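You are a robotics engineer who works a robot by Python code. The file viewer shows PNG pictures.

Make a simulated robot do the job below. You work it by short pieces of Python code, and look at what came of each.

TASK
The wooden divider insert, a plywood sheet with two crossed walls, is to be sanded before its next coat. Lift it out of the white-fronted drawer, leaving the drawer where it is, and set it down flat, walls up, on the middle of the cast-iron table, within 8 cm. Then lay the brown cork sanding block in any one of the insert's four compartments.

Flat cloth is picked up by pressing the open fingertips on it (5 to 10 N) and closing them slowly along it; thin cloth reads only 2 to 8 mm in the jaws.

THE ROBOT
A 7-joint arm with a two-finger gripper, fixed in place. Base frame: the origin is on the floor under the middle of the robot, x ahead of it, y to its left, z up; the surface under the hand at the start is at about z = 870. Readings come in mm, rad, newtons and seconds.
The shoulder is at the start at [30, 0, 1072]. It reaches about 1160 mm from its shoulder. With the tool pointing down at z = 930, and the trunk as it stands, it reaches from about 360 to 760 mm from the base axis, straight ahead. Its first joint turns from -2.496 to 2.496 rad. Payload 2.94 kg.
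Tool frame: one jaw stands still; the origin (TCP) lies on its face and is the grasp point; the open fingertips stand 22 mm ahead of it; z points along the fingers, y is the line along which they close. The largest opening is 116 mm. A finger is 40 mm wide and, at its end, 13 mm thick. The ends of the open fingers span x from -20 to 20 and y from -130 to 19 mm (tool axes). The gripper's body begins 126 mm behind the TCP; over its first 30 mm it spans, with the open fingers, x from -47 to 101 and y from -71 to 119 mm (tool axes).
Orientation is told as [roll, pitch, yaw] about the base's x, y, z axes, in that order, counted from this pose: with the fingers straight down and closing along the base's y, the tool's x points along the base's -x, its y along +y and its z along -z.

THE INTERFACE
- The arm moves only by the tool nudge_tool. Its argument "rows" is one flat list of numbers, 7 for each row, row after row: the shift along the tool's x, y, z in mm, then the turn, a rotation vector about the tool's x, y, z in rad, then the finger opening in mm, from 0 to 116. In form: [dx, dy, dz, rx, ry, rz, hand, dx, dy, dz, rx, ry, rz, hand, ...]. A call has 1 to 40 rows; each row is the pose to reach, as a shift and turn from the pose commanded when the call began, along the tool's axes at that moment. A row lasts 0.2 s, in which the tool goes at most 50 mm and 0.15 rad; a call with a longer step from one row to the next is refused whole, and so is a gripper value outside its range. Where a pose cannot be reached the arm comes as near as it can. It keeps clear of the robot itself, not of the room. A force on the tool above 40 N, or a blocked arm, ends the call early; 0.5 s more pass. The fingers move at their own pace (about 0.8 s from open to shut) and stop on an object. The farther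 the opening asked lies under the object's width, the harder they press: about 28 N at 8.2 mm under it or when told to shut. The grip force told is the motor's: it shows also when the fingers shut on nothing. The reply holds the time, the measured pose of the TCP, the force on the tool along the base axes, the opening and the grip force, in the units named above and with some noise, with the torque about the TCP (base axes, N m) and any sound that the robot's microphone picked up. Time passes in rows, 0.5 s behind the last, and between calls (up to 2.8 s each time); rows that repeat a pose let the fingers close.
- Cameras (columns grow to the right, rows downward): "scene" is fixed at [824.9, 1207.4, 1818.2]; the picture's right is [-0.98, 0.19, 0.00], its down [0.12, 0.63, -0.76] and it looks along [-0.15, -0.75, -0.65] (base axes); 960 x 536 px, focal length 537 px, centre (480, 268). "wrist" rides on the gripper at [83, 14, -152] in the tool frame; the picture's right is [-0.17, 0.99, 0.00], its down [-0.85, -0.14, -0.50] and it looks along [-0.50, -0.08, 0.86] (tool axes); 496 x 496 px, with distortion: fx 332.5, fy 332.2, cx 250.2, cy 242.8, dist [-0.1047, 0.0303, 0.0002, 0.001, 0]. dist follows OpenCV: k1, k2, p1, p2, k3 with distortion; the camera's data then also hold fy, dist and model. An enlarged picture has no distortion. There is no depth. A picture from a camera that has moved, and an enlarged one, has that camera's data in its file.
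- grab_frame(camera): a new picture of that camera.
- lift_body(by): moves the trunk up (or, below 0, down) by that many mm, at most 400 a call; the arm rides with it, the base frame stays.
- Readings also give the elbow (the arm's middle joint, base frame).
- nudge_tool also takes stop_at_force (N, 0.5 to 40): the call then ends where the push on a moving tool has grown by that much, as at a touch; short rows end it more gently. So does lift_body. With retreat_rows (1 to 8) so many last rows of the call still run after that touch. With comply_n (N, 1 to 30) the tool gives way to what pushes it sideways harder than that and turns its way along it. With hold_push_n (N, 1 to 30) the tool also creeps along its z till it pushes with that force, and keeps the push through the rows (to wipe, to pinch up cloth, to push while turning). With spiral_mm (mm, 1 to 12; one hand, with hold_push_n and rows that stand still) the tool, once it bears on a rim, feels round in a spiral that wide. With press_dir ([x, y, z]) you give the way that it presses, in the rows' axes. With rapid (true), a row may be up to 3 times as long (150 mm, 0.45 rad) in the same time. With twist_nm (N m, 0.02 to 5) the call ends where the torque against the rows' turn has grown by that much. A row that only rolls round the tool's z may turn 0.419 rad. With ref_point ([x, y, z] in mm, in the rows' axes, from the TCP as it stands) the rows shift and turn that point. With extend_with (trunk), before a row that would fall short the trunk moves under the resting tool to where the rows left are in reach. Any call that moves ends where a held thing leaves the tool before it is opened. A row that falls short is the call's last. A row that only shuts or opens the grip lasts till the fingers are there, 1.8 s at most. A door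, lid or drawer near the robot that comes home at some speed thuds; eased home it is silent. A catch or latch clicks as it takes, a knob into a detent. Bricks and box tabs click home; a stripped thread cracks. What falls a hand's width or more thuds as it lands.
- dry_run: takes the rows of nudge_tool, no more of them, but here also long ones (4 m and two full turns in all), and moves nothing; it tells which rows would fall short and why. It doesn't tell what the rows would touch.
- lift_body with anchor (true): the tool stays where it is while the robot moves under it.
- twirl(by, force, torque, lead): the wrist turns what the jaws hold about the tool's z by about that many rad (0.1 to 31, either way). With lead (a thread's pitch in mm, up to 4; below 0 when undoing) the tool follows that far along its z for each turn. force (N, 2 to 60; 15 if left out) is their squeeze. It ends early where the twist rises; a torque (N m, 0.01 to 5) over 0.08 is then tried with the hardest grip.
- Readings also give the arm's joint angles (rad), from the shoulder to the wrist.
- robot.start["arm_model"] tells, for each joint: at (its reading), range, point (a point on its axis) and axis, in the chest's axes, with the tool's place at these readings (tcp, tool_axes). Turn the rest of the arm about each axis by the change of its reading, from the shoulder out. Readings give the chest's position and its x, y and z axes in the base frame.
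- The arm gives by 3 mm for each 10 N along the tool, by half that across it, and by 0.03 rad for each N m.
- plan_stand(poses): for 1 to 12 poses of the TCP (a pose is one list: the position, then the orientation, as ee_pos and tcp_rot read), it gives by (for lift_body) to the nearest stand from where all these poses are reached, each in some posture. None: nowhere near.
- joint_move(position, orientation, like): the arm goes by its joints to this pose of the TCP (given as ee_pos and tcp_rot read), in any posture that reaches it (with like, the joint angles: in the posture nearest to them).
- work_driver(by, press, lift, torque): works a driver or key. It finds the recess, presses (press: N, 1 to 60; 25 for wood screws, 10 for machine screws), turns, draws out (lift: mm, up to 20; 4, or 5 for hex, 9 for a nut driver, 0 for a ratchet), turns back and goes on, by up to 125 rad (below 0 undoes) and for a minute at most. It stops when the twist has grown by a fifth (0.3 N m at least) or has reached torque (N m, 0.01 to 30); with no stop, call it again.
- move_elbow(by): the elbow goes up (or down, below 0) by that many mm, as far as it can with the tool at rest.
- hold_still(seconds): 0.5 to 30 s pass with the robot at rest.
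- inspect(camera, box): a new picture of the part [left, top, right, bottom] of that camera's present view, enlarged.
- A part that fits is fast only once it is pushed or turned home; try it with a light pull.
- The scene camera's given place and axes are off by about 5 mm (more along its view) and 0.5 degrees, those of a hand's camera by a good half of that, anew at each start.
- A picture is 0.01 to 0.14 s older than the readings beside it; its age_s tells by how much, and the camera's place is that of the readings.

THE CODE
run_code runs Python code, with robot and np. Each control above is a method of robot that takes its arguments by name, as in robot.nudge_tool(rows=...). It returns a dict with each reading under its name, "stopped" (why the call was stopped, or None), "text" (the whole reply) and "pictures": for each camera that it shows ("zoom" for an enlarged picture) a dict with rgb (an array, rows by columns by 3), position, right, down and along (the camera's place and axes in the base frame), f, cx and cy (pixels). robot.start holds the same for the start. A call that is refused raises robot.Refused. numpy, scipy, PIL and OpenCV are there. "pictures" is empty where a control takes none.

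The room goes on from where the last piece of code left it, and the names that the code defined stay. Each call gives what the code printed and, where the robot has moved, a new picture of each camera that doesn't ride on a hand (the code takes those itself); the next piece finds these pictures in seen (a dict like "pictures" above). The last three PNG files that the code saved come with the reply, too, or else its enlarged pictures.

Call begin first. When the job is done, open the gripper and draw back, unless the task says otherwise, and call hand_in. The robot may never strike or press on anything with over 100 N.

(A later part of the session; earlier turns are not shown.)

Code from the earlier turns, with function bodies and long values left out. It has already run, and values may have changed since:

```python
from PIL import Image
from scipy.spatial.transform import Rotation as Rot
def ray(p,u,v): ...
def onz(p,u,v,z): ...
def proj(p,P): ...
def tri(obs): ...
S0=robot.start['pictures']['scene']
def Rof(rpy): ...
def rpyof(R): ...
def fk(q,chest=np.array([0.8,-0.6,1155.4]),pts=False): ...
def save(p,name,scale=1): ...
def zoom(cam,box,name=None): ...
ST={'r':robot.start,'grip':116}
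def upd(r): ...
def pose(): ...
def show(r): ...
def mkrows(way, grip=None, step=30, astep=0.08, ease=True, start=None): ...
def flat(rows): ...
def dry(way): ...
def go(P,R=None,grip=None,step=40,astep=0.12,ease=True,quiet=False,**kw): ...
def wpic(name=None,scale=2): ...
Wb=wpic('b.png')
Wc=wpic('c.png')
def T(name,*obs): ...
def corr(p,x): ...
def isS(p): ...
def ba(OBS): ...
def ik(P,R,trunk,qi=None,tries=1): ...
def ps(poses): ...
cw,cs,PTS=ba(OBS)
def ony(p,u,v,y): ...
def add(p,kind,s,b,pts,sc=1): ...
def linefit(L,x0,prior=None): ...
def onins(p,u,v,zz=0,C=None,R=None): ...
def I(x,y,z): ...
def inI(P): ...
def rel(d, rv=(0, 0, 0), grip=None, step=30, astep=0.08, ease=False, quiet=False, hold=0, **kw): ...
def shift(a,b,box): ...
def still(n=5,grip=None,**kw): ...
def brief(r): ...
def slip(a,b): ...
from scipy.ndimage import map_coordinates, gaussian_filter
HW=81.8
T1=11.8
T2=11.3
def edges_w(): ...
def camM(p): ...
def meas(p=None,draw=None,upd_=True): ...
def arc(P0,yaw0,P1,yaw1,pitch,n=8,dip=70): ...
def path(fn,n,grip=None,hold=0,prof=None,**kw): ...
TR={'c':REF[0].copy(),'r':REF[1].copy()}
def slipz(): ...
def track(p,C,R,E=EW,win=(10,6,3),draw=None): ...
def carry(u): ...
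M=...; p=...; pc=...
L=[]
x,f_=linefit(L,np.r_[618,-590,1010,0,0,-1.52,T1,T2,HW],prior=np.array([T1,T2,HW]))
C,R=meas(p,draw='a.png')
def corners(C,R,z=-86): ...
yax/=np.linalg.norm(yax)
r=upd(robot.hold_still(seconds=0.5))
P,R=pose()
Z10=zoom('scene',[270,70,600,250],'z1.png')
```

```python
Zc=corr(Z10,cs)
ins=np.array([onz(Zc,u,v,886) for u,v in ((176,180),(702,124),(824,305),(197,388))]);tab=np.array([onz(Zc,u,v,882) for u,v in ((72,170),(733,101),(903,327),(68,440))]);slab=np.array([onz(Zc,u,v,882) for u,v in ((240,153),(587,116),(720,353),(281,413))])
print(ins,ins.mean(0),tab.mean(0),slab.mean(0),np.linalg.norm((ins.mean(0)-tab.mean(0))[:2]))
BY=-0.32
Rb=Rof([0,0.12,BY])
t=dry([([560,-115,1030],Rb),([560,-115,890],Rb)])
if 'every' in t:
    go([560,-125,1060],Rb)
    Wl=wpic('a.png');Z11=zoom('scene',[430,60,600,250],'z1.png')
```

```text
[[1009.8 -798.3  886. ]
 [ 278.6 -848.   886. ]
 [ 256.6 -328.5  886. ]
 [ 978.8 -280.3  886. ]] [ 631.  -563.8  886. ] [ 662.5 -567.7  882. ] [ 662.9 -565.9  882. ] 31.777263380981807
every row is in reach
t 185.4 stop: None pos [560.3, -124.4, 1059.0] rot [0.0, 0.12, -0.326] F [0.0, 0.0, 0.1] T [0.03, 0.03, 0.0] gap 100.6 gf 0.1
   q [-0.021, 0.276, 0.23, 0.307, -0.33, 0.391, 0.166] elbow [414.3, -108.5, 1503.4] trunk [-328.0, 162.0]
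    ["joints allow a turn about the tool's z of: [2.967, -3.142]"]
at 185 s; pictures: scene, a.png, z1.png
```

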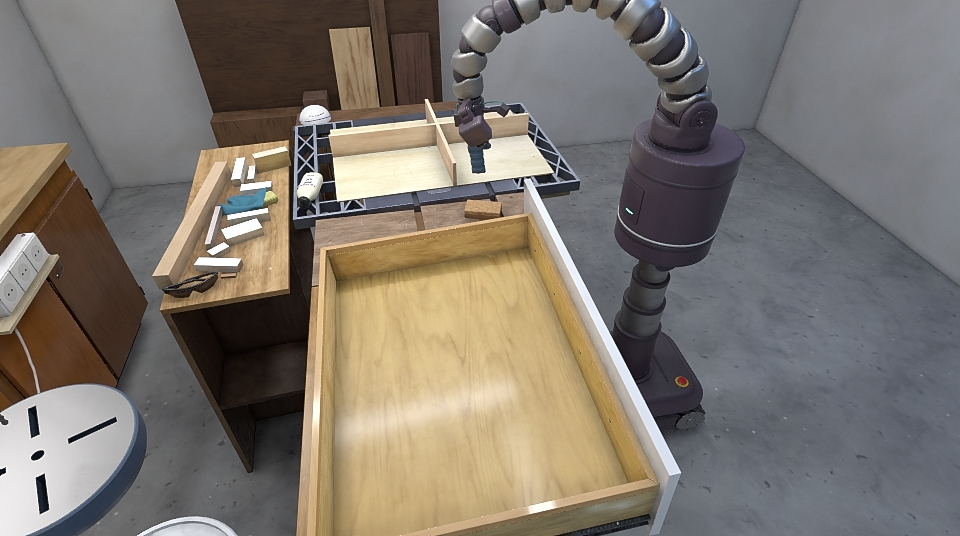

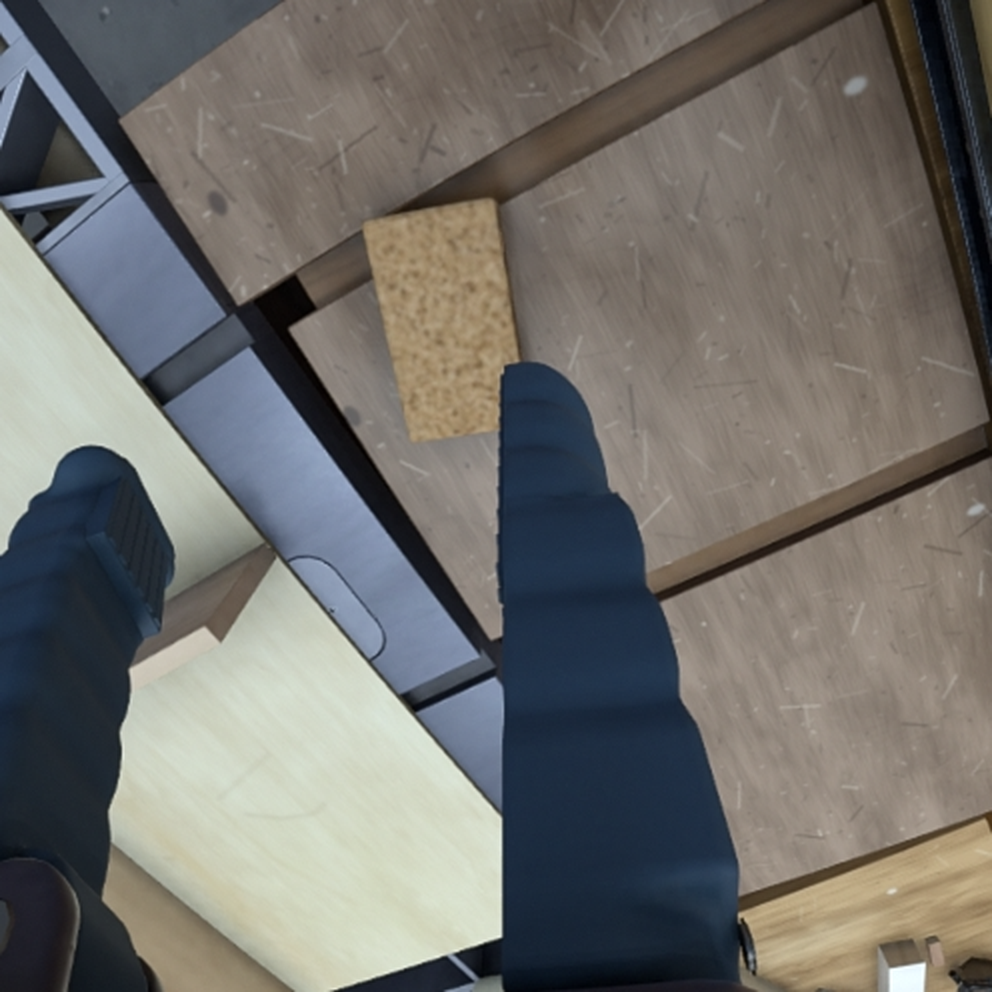

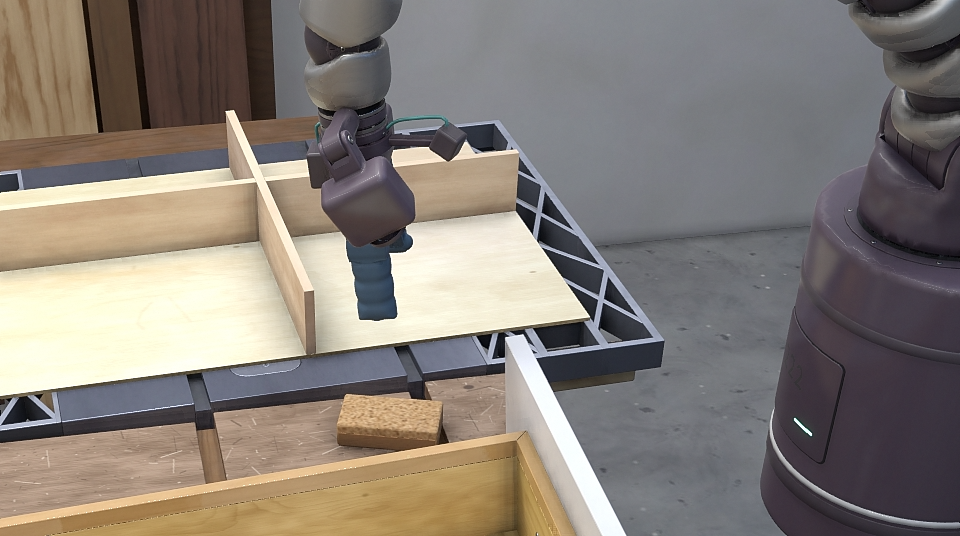

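```python
Wlc=corr(Wl,cw)
B=np.array([onz(Wlc,u/2,v/2,901) for u,v in ((363,222),(495,197),(411,442),(497,432),(515,350))]);print(B)
print(tri([(Wlc,363/2,222/2),(corr(Wb,cw),792/2,129/2),(corr(Wc,cw),84/2,213/2)]),tri([(Wlc,411/2,442/2),(corr(Wb,cw),789/2,249/2),(corr(Wc,cw),79/2,319/2)]))
ax=(B[2]-B[0]);ax/=np.linalg.norm(ax);BY=np.arctan2(ax[1],ax[0]);ay=np.array([-ax[1],ax[0],0])
Lb=np.linalg.norm(B[2]-B[0]);Wd_=(B[1]-B[0])@ay;Bc=B[0]+ax*Lb/2+ay*Wd_/2;print(BY,Lb,Wd_,Bc)
Rb=Rof([0,0.12,BY])
G=Bc+ax*10+ay*(Wd_/2+4);print(G)
go([G[0],G[1],950],Rb,grip=88,step=25)
wpic('a.png');zoom('scene',[430,100,600,250],'z1.png');
```

```text
[[ 481.  -154.3  901. ]
 [ 500.5  -96.   901. ]
 [ 583.7 -189.6  901. ]
 [ 599.5 -147.9  901. ]
 [ 566.6 -120.4  901. ]]
(array([ 477.8, -155.1,  899.2]), [3.1, 2.8, 1.3]) (array([ 581. , -188.7,  903.9]), [2.0, 2.0, 0.4])
-0.3310517710691628 108.58218671307125 61.52005312742685 [ 542.4 -142.9  901. ]
[ 563.1 -113.3  901. ]
t 187.3 stop: None pos [564.4, -113.9, 950.0] rot [0.0, 0.12, -0.326] F [-0.7, -0.3, 0.0] T [0.0, 0.02, 0.02] gap 88.7 gf 0.0
   q [-0.044, 0.342, 0.239, 0.314, -0.302, 0.316, 0.161] elbow [450.7, -100.1, 1428.2] trunk [-328.0, 162.0]
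    ["joints allow a turn about the tool's z of: [2.793, -3.142]"]
at 187 s; pictures: scene, a.png, z1.png
```

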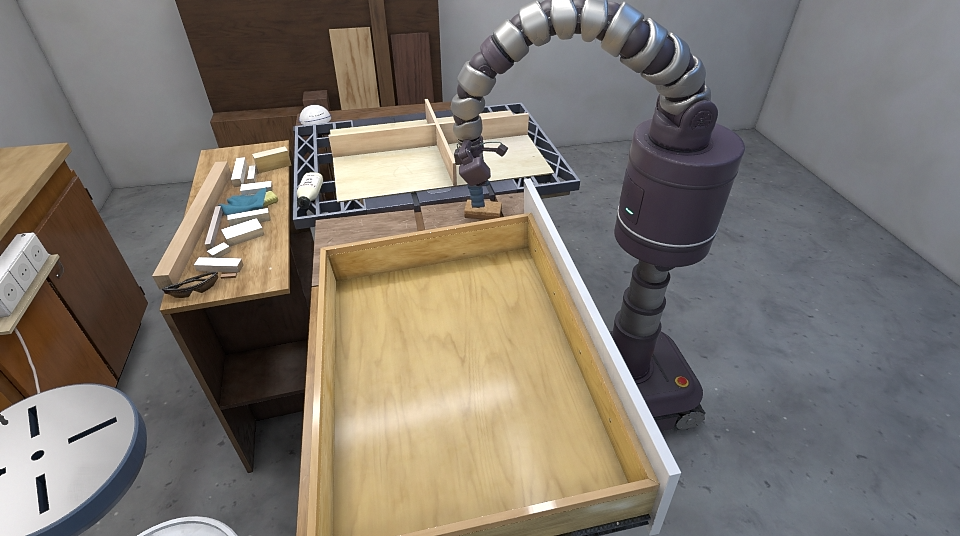

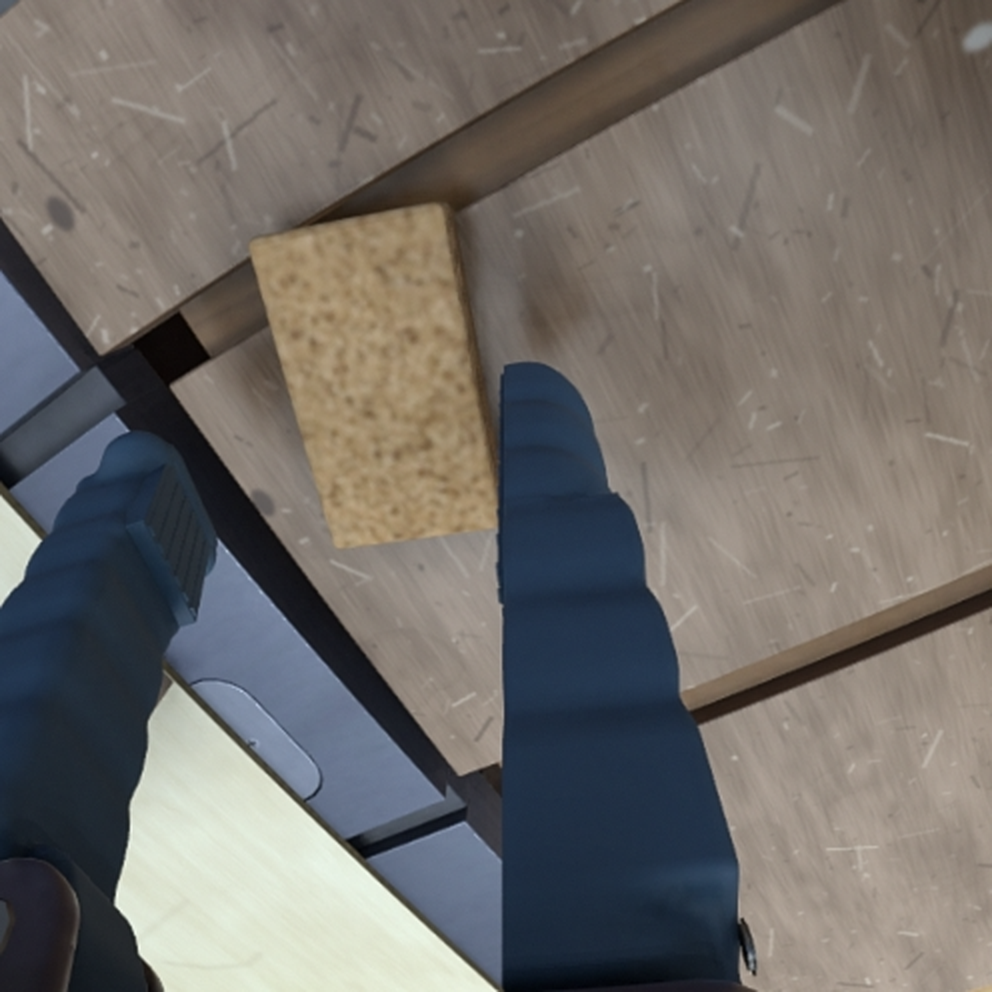

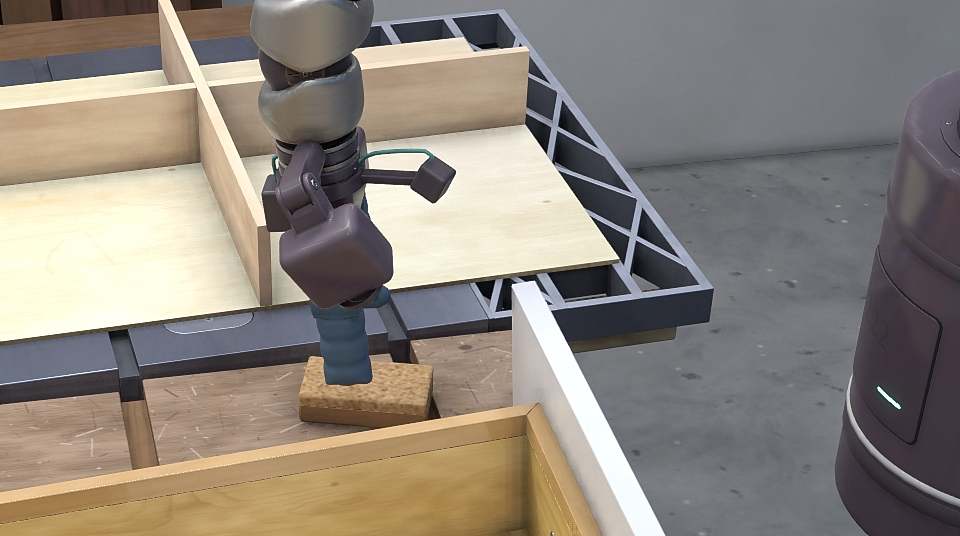

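```python
G=Bc+ax*3+ay*(Wd_/2+2)
r=go([G[0],G[1],897],Rb,step=5,ease=False,stop_at_force=3)
wpic('a.png')
if not r['stopped']:
    rel(-ay*5,step=1.5,quiet=True,stop_at_force=3)
    ST['grip']=0
    brief(upd(robot.nudge_tool(rows=flat([[0,0,0,0,0,0,g] for g in (76,66,0,0,0)]))));brief(upd(robot.hold_still(seconds=0.5)))
    Pgb,Rgb=pose();Wm=wpic('b.png')
    brief(rel([0,0,25],step=6,ease=True,quiet=True));brief(upd(robot.hold_still(seconds=1)))
    Wn=wpic('c.png')
```

```text
t 190.0 stop: None pos [555.2, -111.0, 896.3] rot [0.001, 0.122, -0.336] F [1.0, 0.6, -0.1] T [0.0, -0.04, -0.01] gap 88.7 gf 0.2
   q [-0.051, 0.375, 0.248, 0.318, -0.286, 0.279, 0.154] elbow [459.5, -101.8, 1387.2] trunk [-328.0, 162.0]
    ["joints allow a turn about the tool's z of: [2.793, -3.142]"]
193.0 [553.7, -117.3, 897.3] [0.001, 0.122, -0.336] F [0.3, 0.3, 1.2] T [0.02, 0.08, 0.04] 60.7 27.2 [-0.09, -0.27, 0.71] None
193.5 [553.7, -117.3, 897.3] [0.001, 0.124, -0.336] F [0.8, -0.1, 1.4] T [0.05, 0.1, 0.0] 60.7 27.9 [-0.14, -0.06, 1.14] None
195.2 [553.5, -115.9, 920.9] [0.001, 0.12, -0.336] F [0.4, 0.2, 0.1] T [0.02, 0.03, -0.02] 60.7 27.9 None None
196.2 [553.8, -115.7, 920.8] [0.001, 0.12, -0.336] F [0.0, 0.8, -0.5] T [0.05, 0.02, -0.01] 60.7 27.9 [-0.12, 0.05, -0.21] None
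at 196 s; pictures: scene, a.png, b.png, c.png
```

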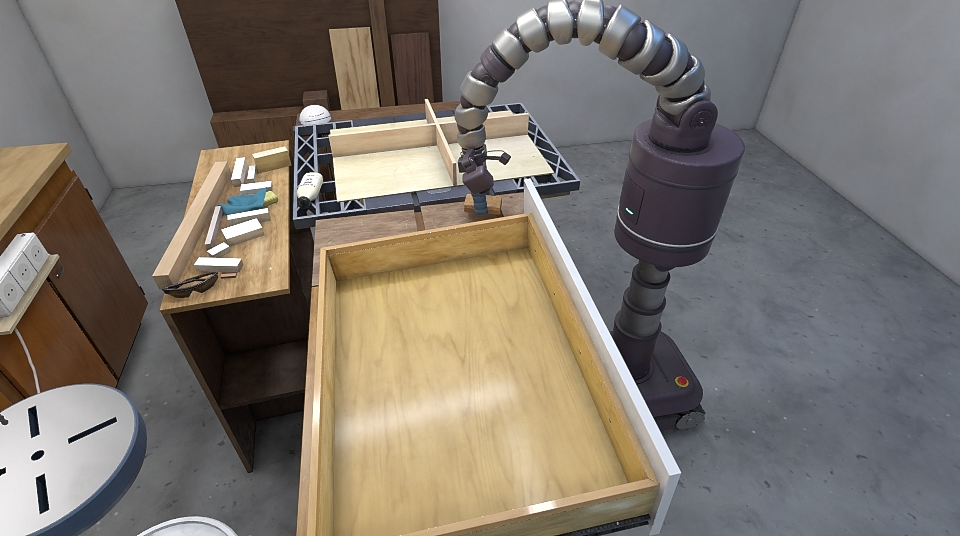

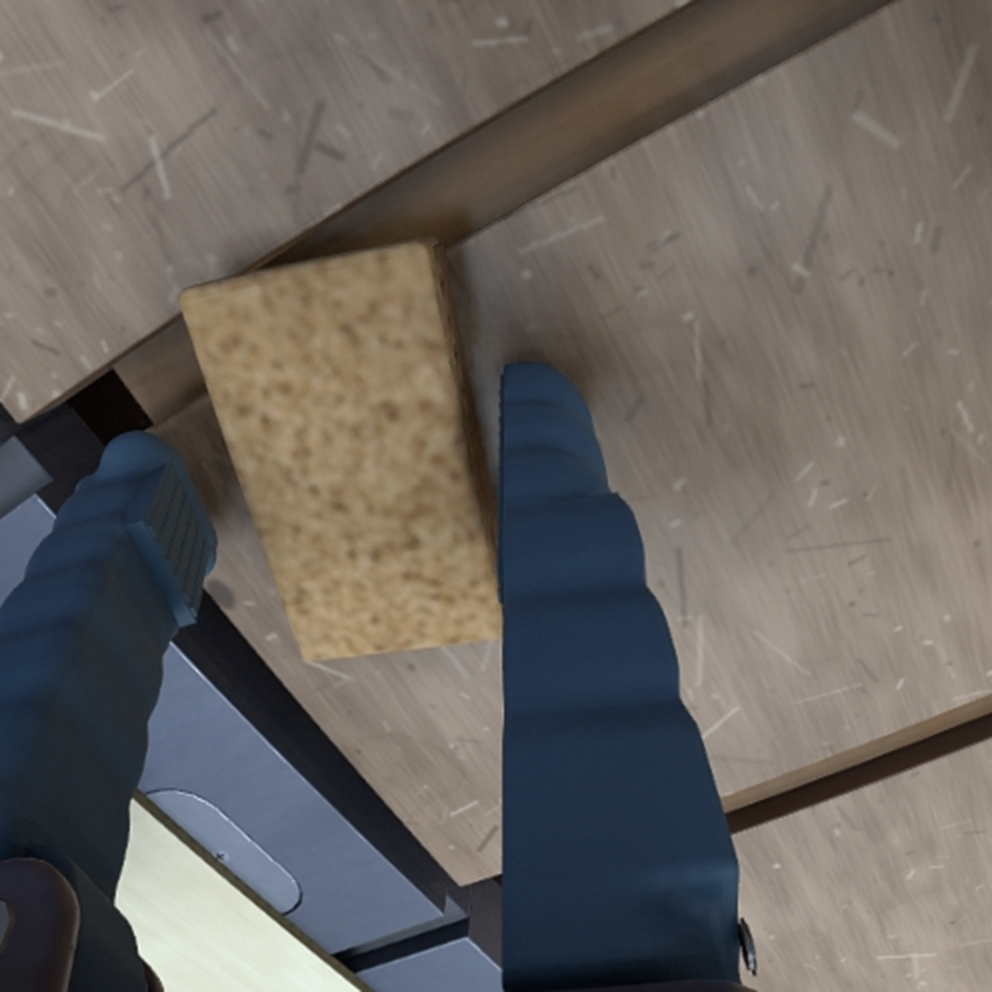

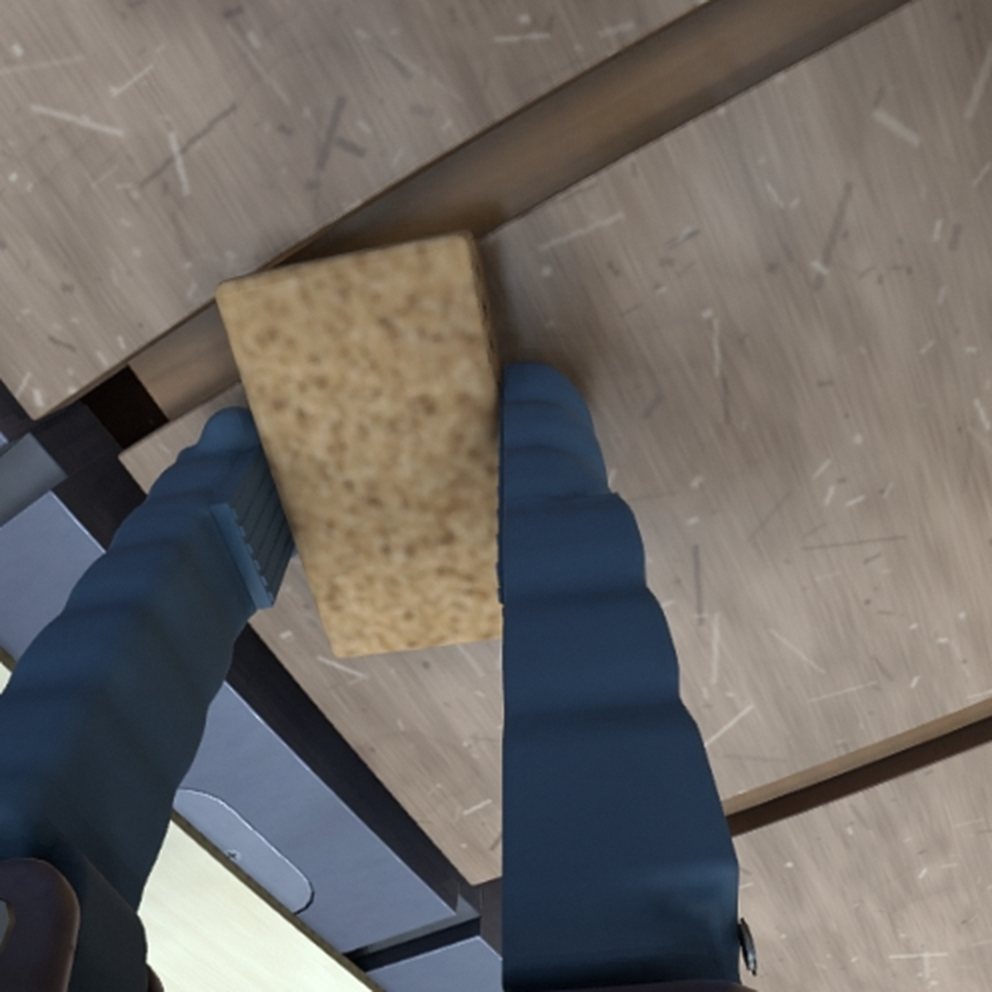

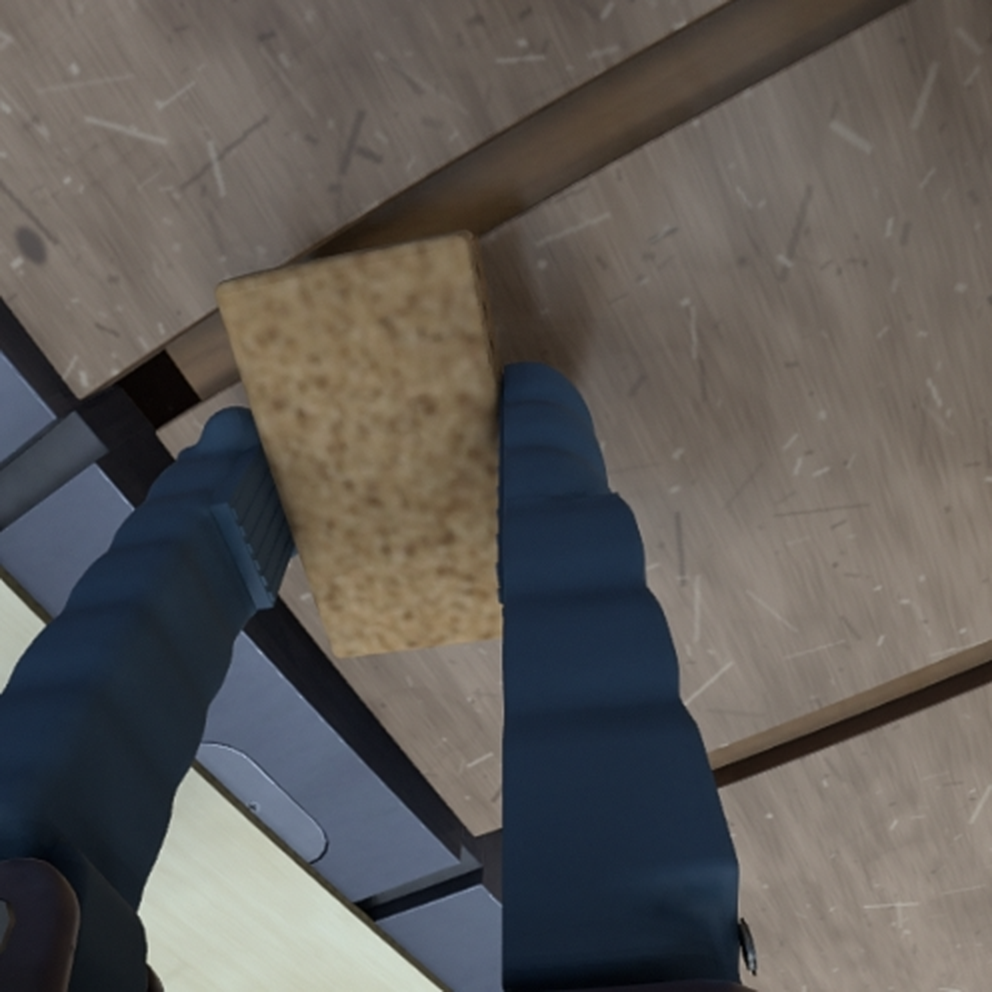

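```python
Rb2=Rof([0,0.12,-0.4])
t=dry([([555,-120,1040],Rb),([450,-432,1040],Rb2),([450,-432,905],Rb2)])
if 'every' in t:
    go([555,-120,1040],Rb,step=30,quiet=True)
    go([450,-432,1040],Rb2,step=35)
    wpic('a.png')
    go([450,-432,935],Rb2,step=25,quiet=True)
    r=rel([0,0,-35],step=1.5,stop_at_force=2.5)
    brief(upd(robot.hold_still(seconds=1)))
    wpic('b.png');zoom('scene',[400,70,600,220],'z1.png')
```

```text
every row is in reach
t 201.9 stop: None pos [449.4, -432.2, 1040.5] rot [0.0, 0.124, -0.404] F [0.3, 0.5, 0.6] T [0.0, -0.03, -0.02] gap 60.7 gf 27.3
   q [0.251, 0.354, 0.377, 0.168, -0.407, 0.471, -0.424] elbow [348.8, -291.9, 1448.8] trunk [-328.0, 162.0]
    ["joints allow a turn about the tool's z of: [3.665, -2.618]"]
t 207.7 stop: stopped in row 17: the force on the tool changed by as much as was asked; the commanded pose now lies on the row's line, as far along as the tool got pos [449.8, -431.3, 911.2] rot [0.001, 0.122, -0.399] F [-0.9, 0.0, 0.4] T [0.01, 0.04, 0.01] gap 60.7 gf 28.0
   q [0.269, 0.435, 0.374, 0.178, -0.267, 0.391, -0.471] elbow [370.2, -304.3, 1354.9] trunk [-326.0, 164.0]
    ["joints allow a turn about the tool's z of: [3.665, -2.618]", "stopped in row 17: the force on the tool changed by as much as was asked; the commanded pose now lies on the row's line, as far along as the tool got"]
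208.7 [449.8, -431.3, 911.3] [0.001, 0.122, -0.399] F [-1.0, -0.5, 0.0] T [0.01, 0.01, 0.0] 60.7 27.7 [0.04, 0.1, 0.09] None
at 209 s; pictures: scene, a.png, b.png, z1.png
```

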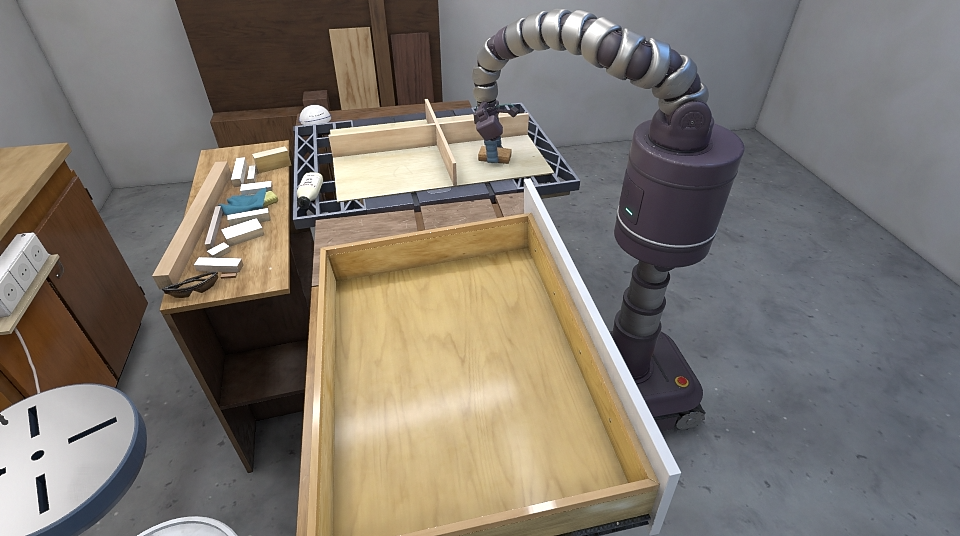

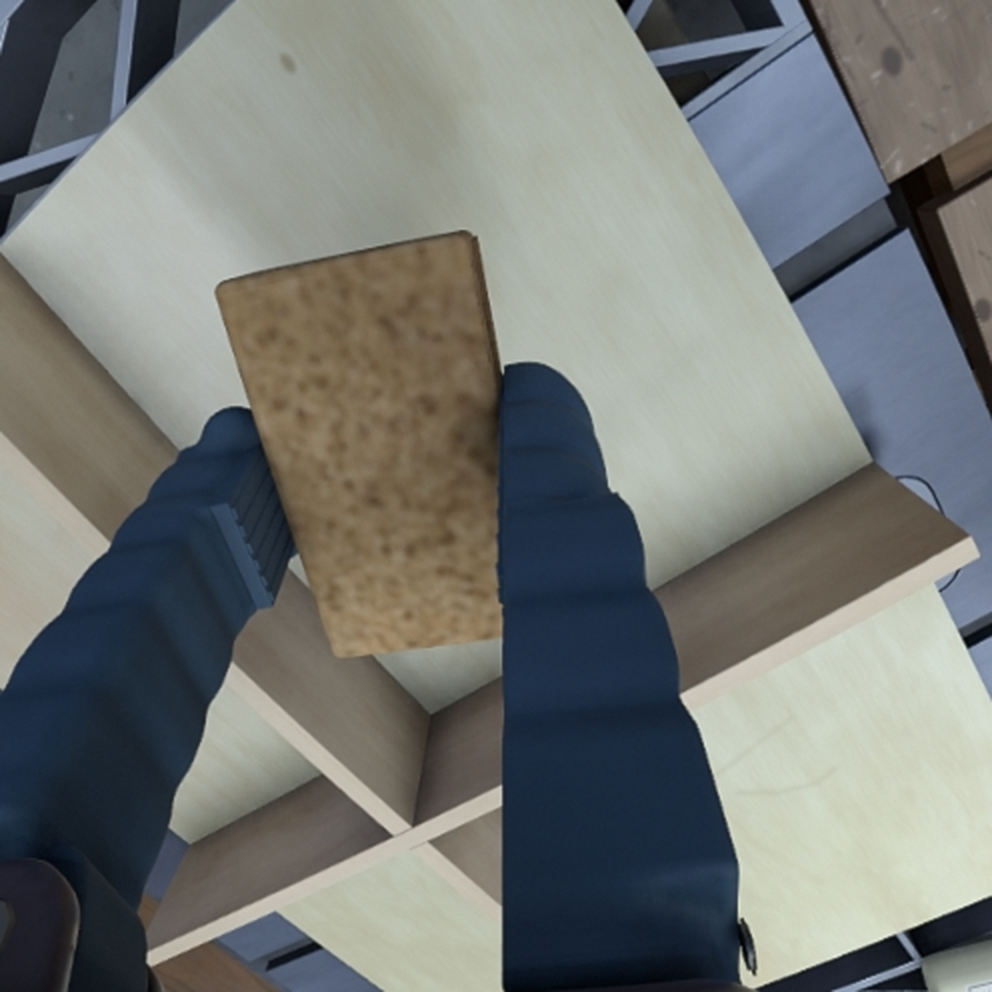

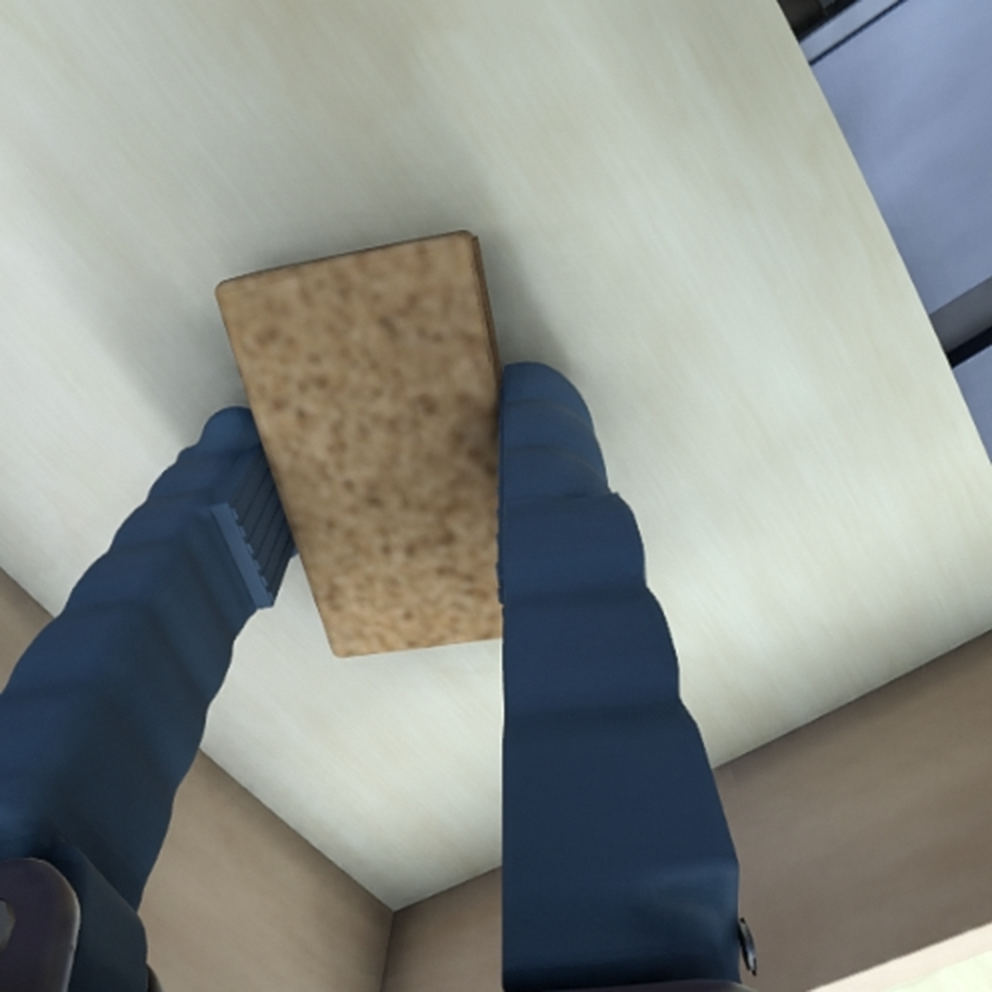

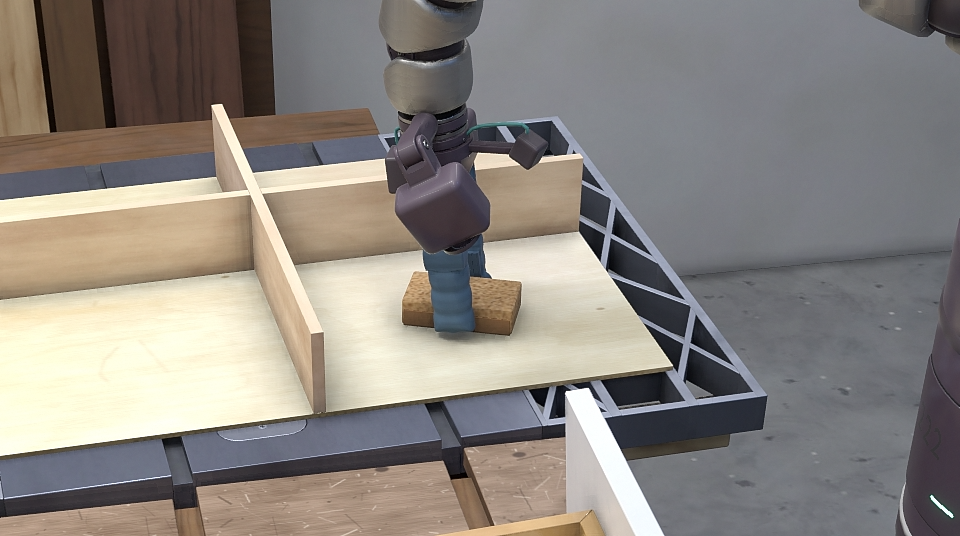

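```python
still(3,grip=84)
P,R=pose();rel(R[:,1]*6,step=3,quiet=True)
rel([0,0,130],step=25,ease=True,quiet=True)
go([470,-300,1230],Rof([0,0,-0.5]),grip=116)
brief(upd(robot.hold_still(seconds=2)))
wpic('a.png');Z12=zoom('scene',[270,70,600,250],'z1.png')
Se=robot.grab_frame(camera='scene')['pictures']['scene']
d=np.abs(gaussian_filter(Se['rgb'].astype(float),(1,1,0))-gaussian_filter(S0['rgb'].astype(float),(1,1,0))).max(2)
Image.fromarray(np.clip(d*4,0,255).astype(np.uint8)).save('diff.png')
for n,b in dict(front=(630,440,700,520),front2=(510,170,560,240),back=(295,440,335,530),bottle=(292,165,328,212),mask=(295,98,335,126)).items(): print(n,shift(S0,Se,b))
print('insert since release',shift(Z10,Z12,(160,160,300,400)),shift(Z10,Z12,(430,80,560,350)))
```

```text
t 209.7 stop: None pos [449.7, -431.0, 912.0] rot [0.001, 0.124, -0.399] F [-0.2, 0.3, -1.5] T [0.0, -0.02, -0.02] gap 83.4 gf 0.1
   q [0.271, 0.435, 0.372, 0.176, -0.264, 0.393, -0.475] elbow [371.7, -302.0, 1351.5] trunk [-326.0, 164.0]
    ['mean force: [-0.23, 0.15, 0.27]', "joints allow a turn about the tool's z of: [3.665, -2.618]"]
t 214.7 stop: None pos [468.6, -300.7, 1231.5] rot [-0.004, -0.002, -0.5] F [0.1, 0.8, -0.2] T [0.07, 0.0, 0.0] gap 115.4 gf 0.0
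   q [0.262, 0.162, 0.258, 0.291, -0.459, 0.478, 0.044] elbow [274.6, -199.7, 1610.5] trunk [-326.0, 164.0]
    ["joints allow a turn about the tool's z of: [3.142, -2.967]"]
216.7 [468.8, -300.8, 1231.4] [-0.002, -0.002, -0.5] F [-0.8, -0.6, 0.5] T [-0.02, 0.01, 0.0] 115.4 0.0 [-0.01, -0.07, 0.06] None
front ((-0.5498885942173857, -0.16419025097621898), 0.9519814774394035)
front2 ((0.06527283500161829, 0.143608311356914), 0.9950831702020433)
back ((0.017295393876278098, -0.1762830358983578), 0.7844712389840021)
bottle ((-0.020514412673513505, 0.02549056642936165), 1.0059188015896965)
mask ((0.00730296928242069, -1.2099608094118253e-05), 0.996373989880085)
insert since release ((-0.00855612122647642, -0.029310910717725847), 1.0061566530554382) ((0.5102676971953173, 0.014815293175615807), 0.9955090679487901)
at 217 s; pictures: scene, a.png, z1.png, diff.png
```

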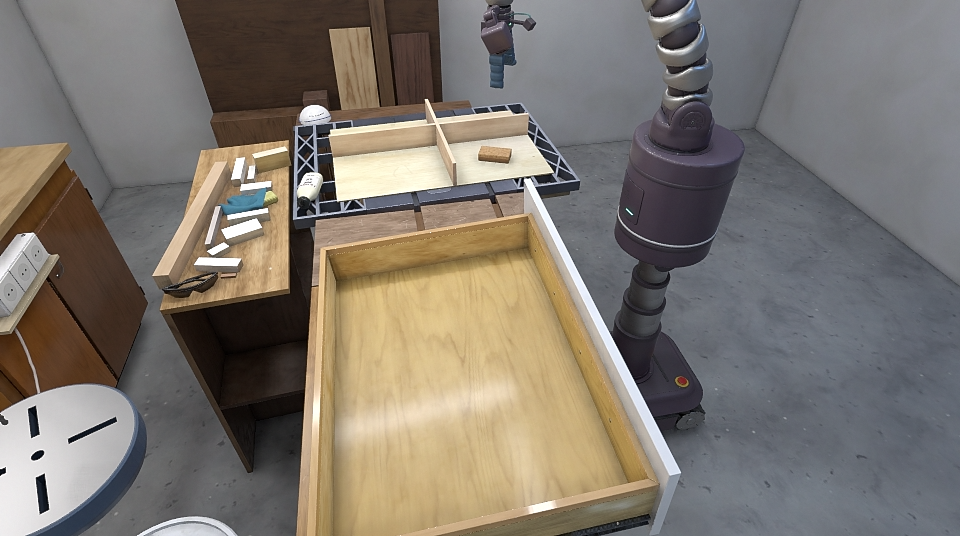

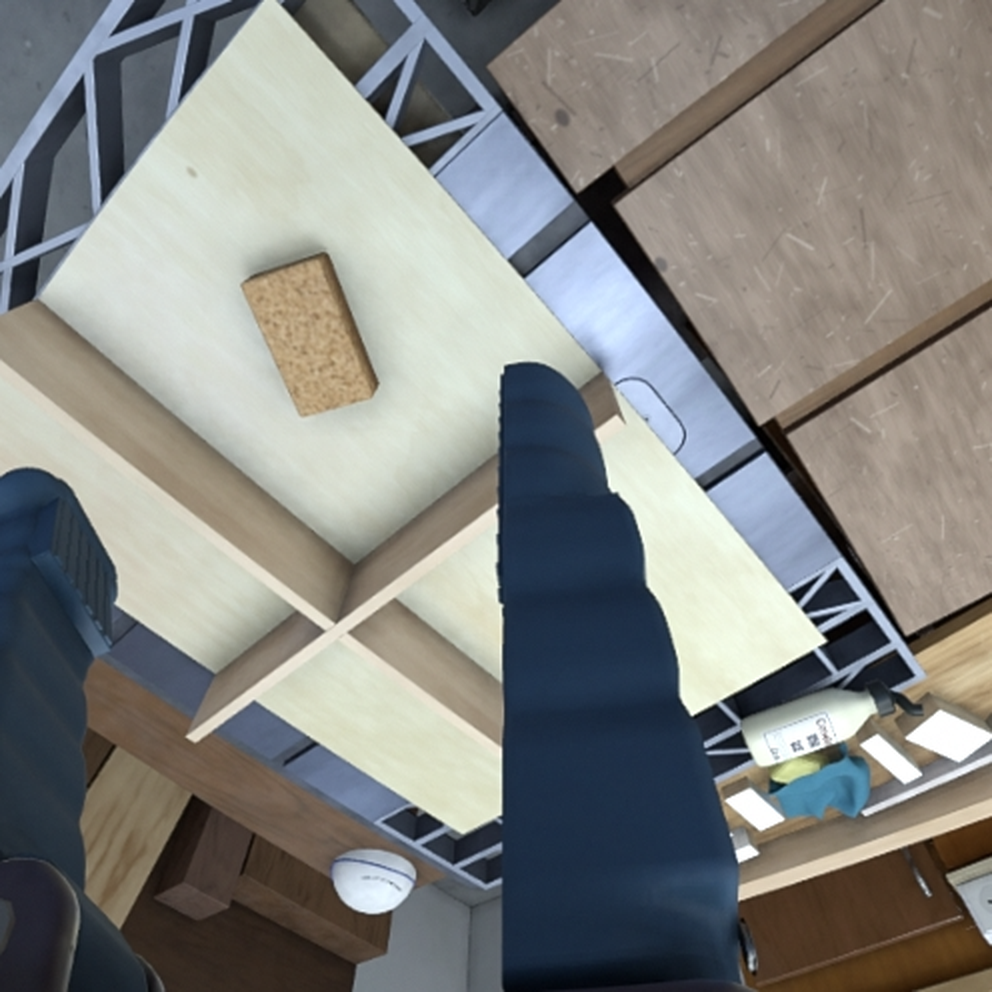

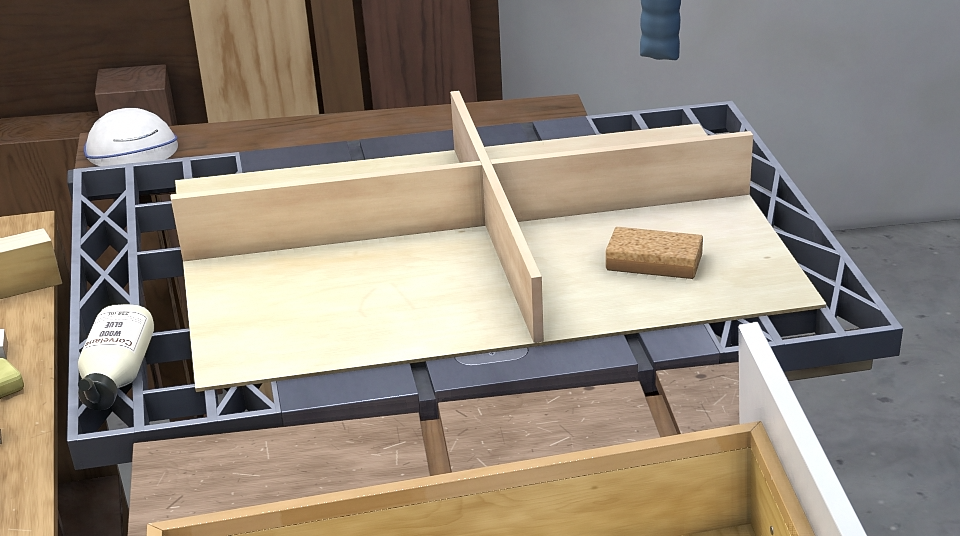

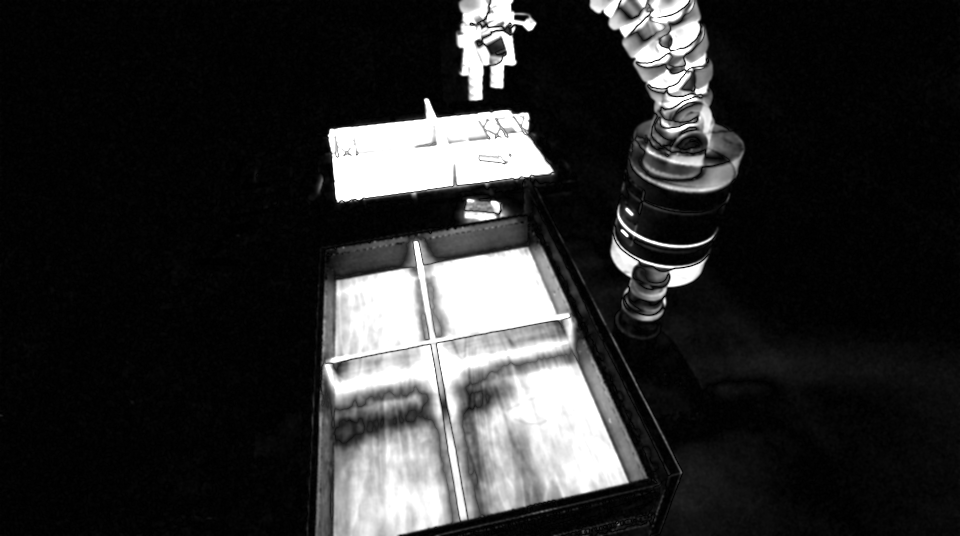

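Request:
hand_in()

```text
Handed in.
```

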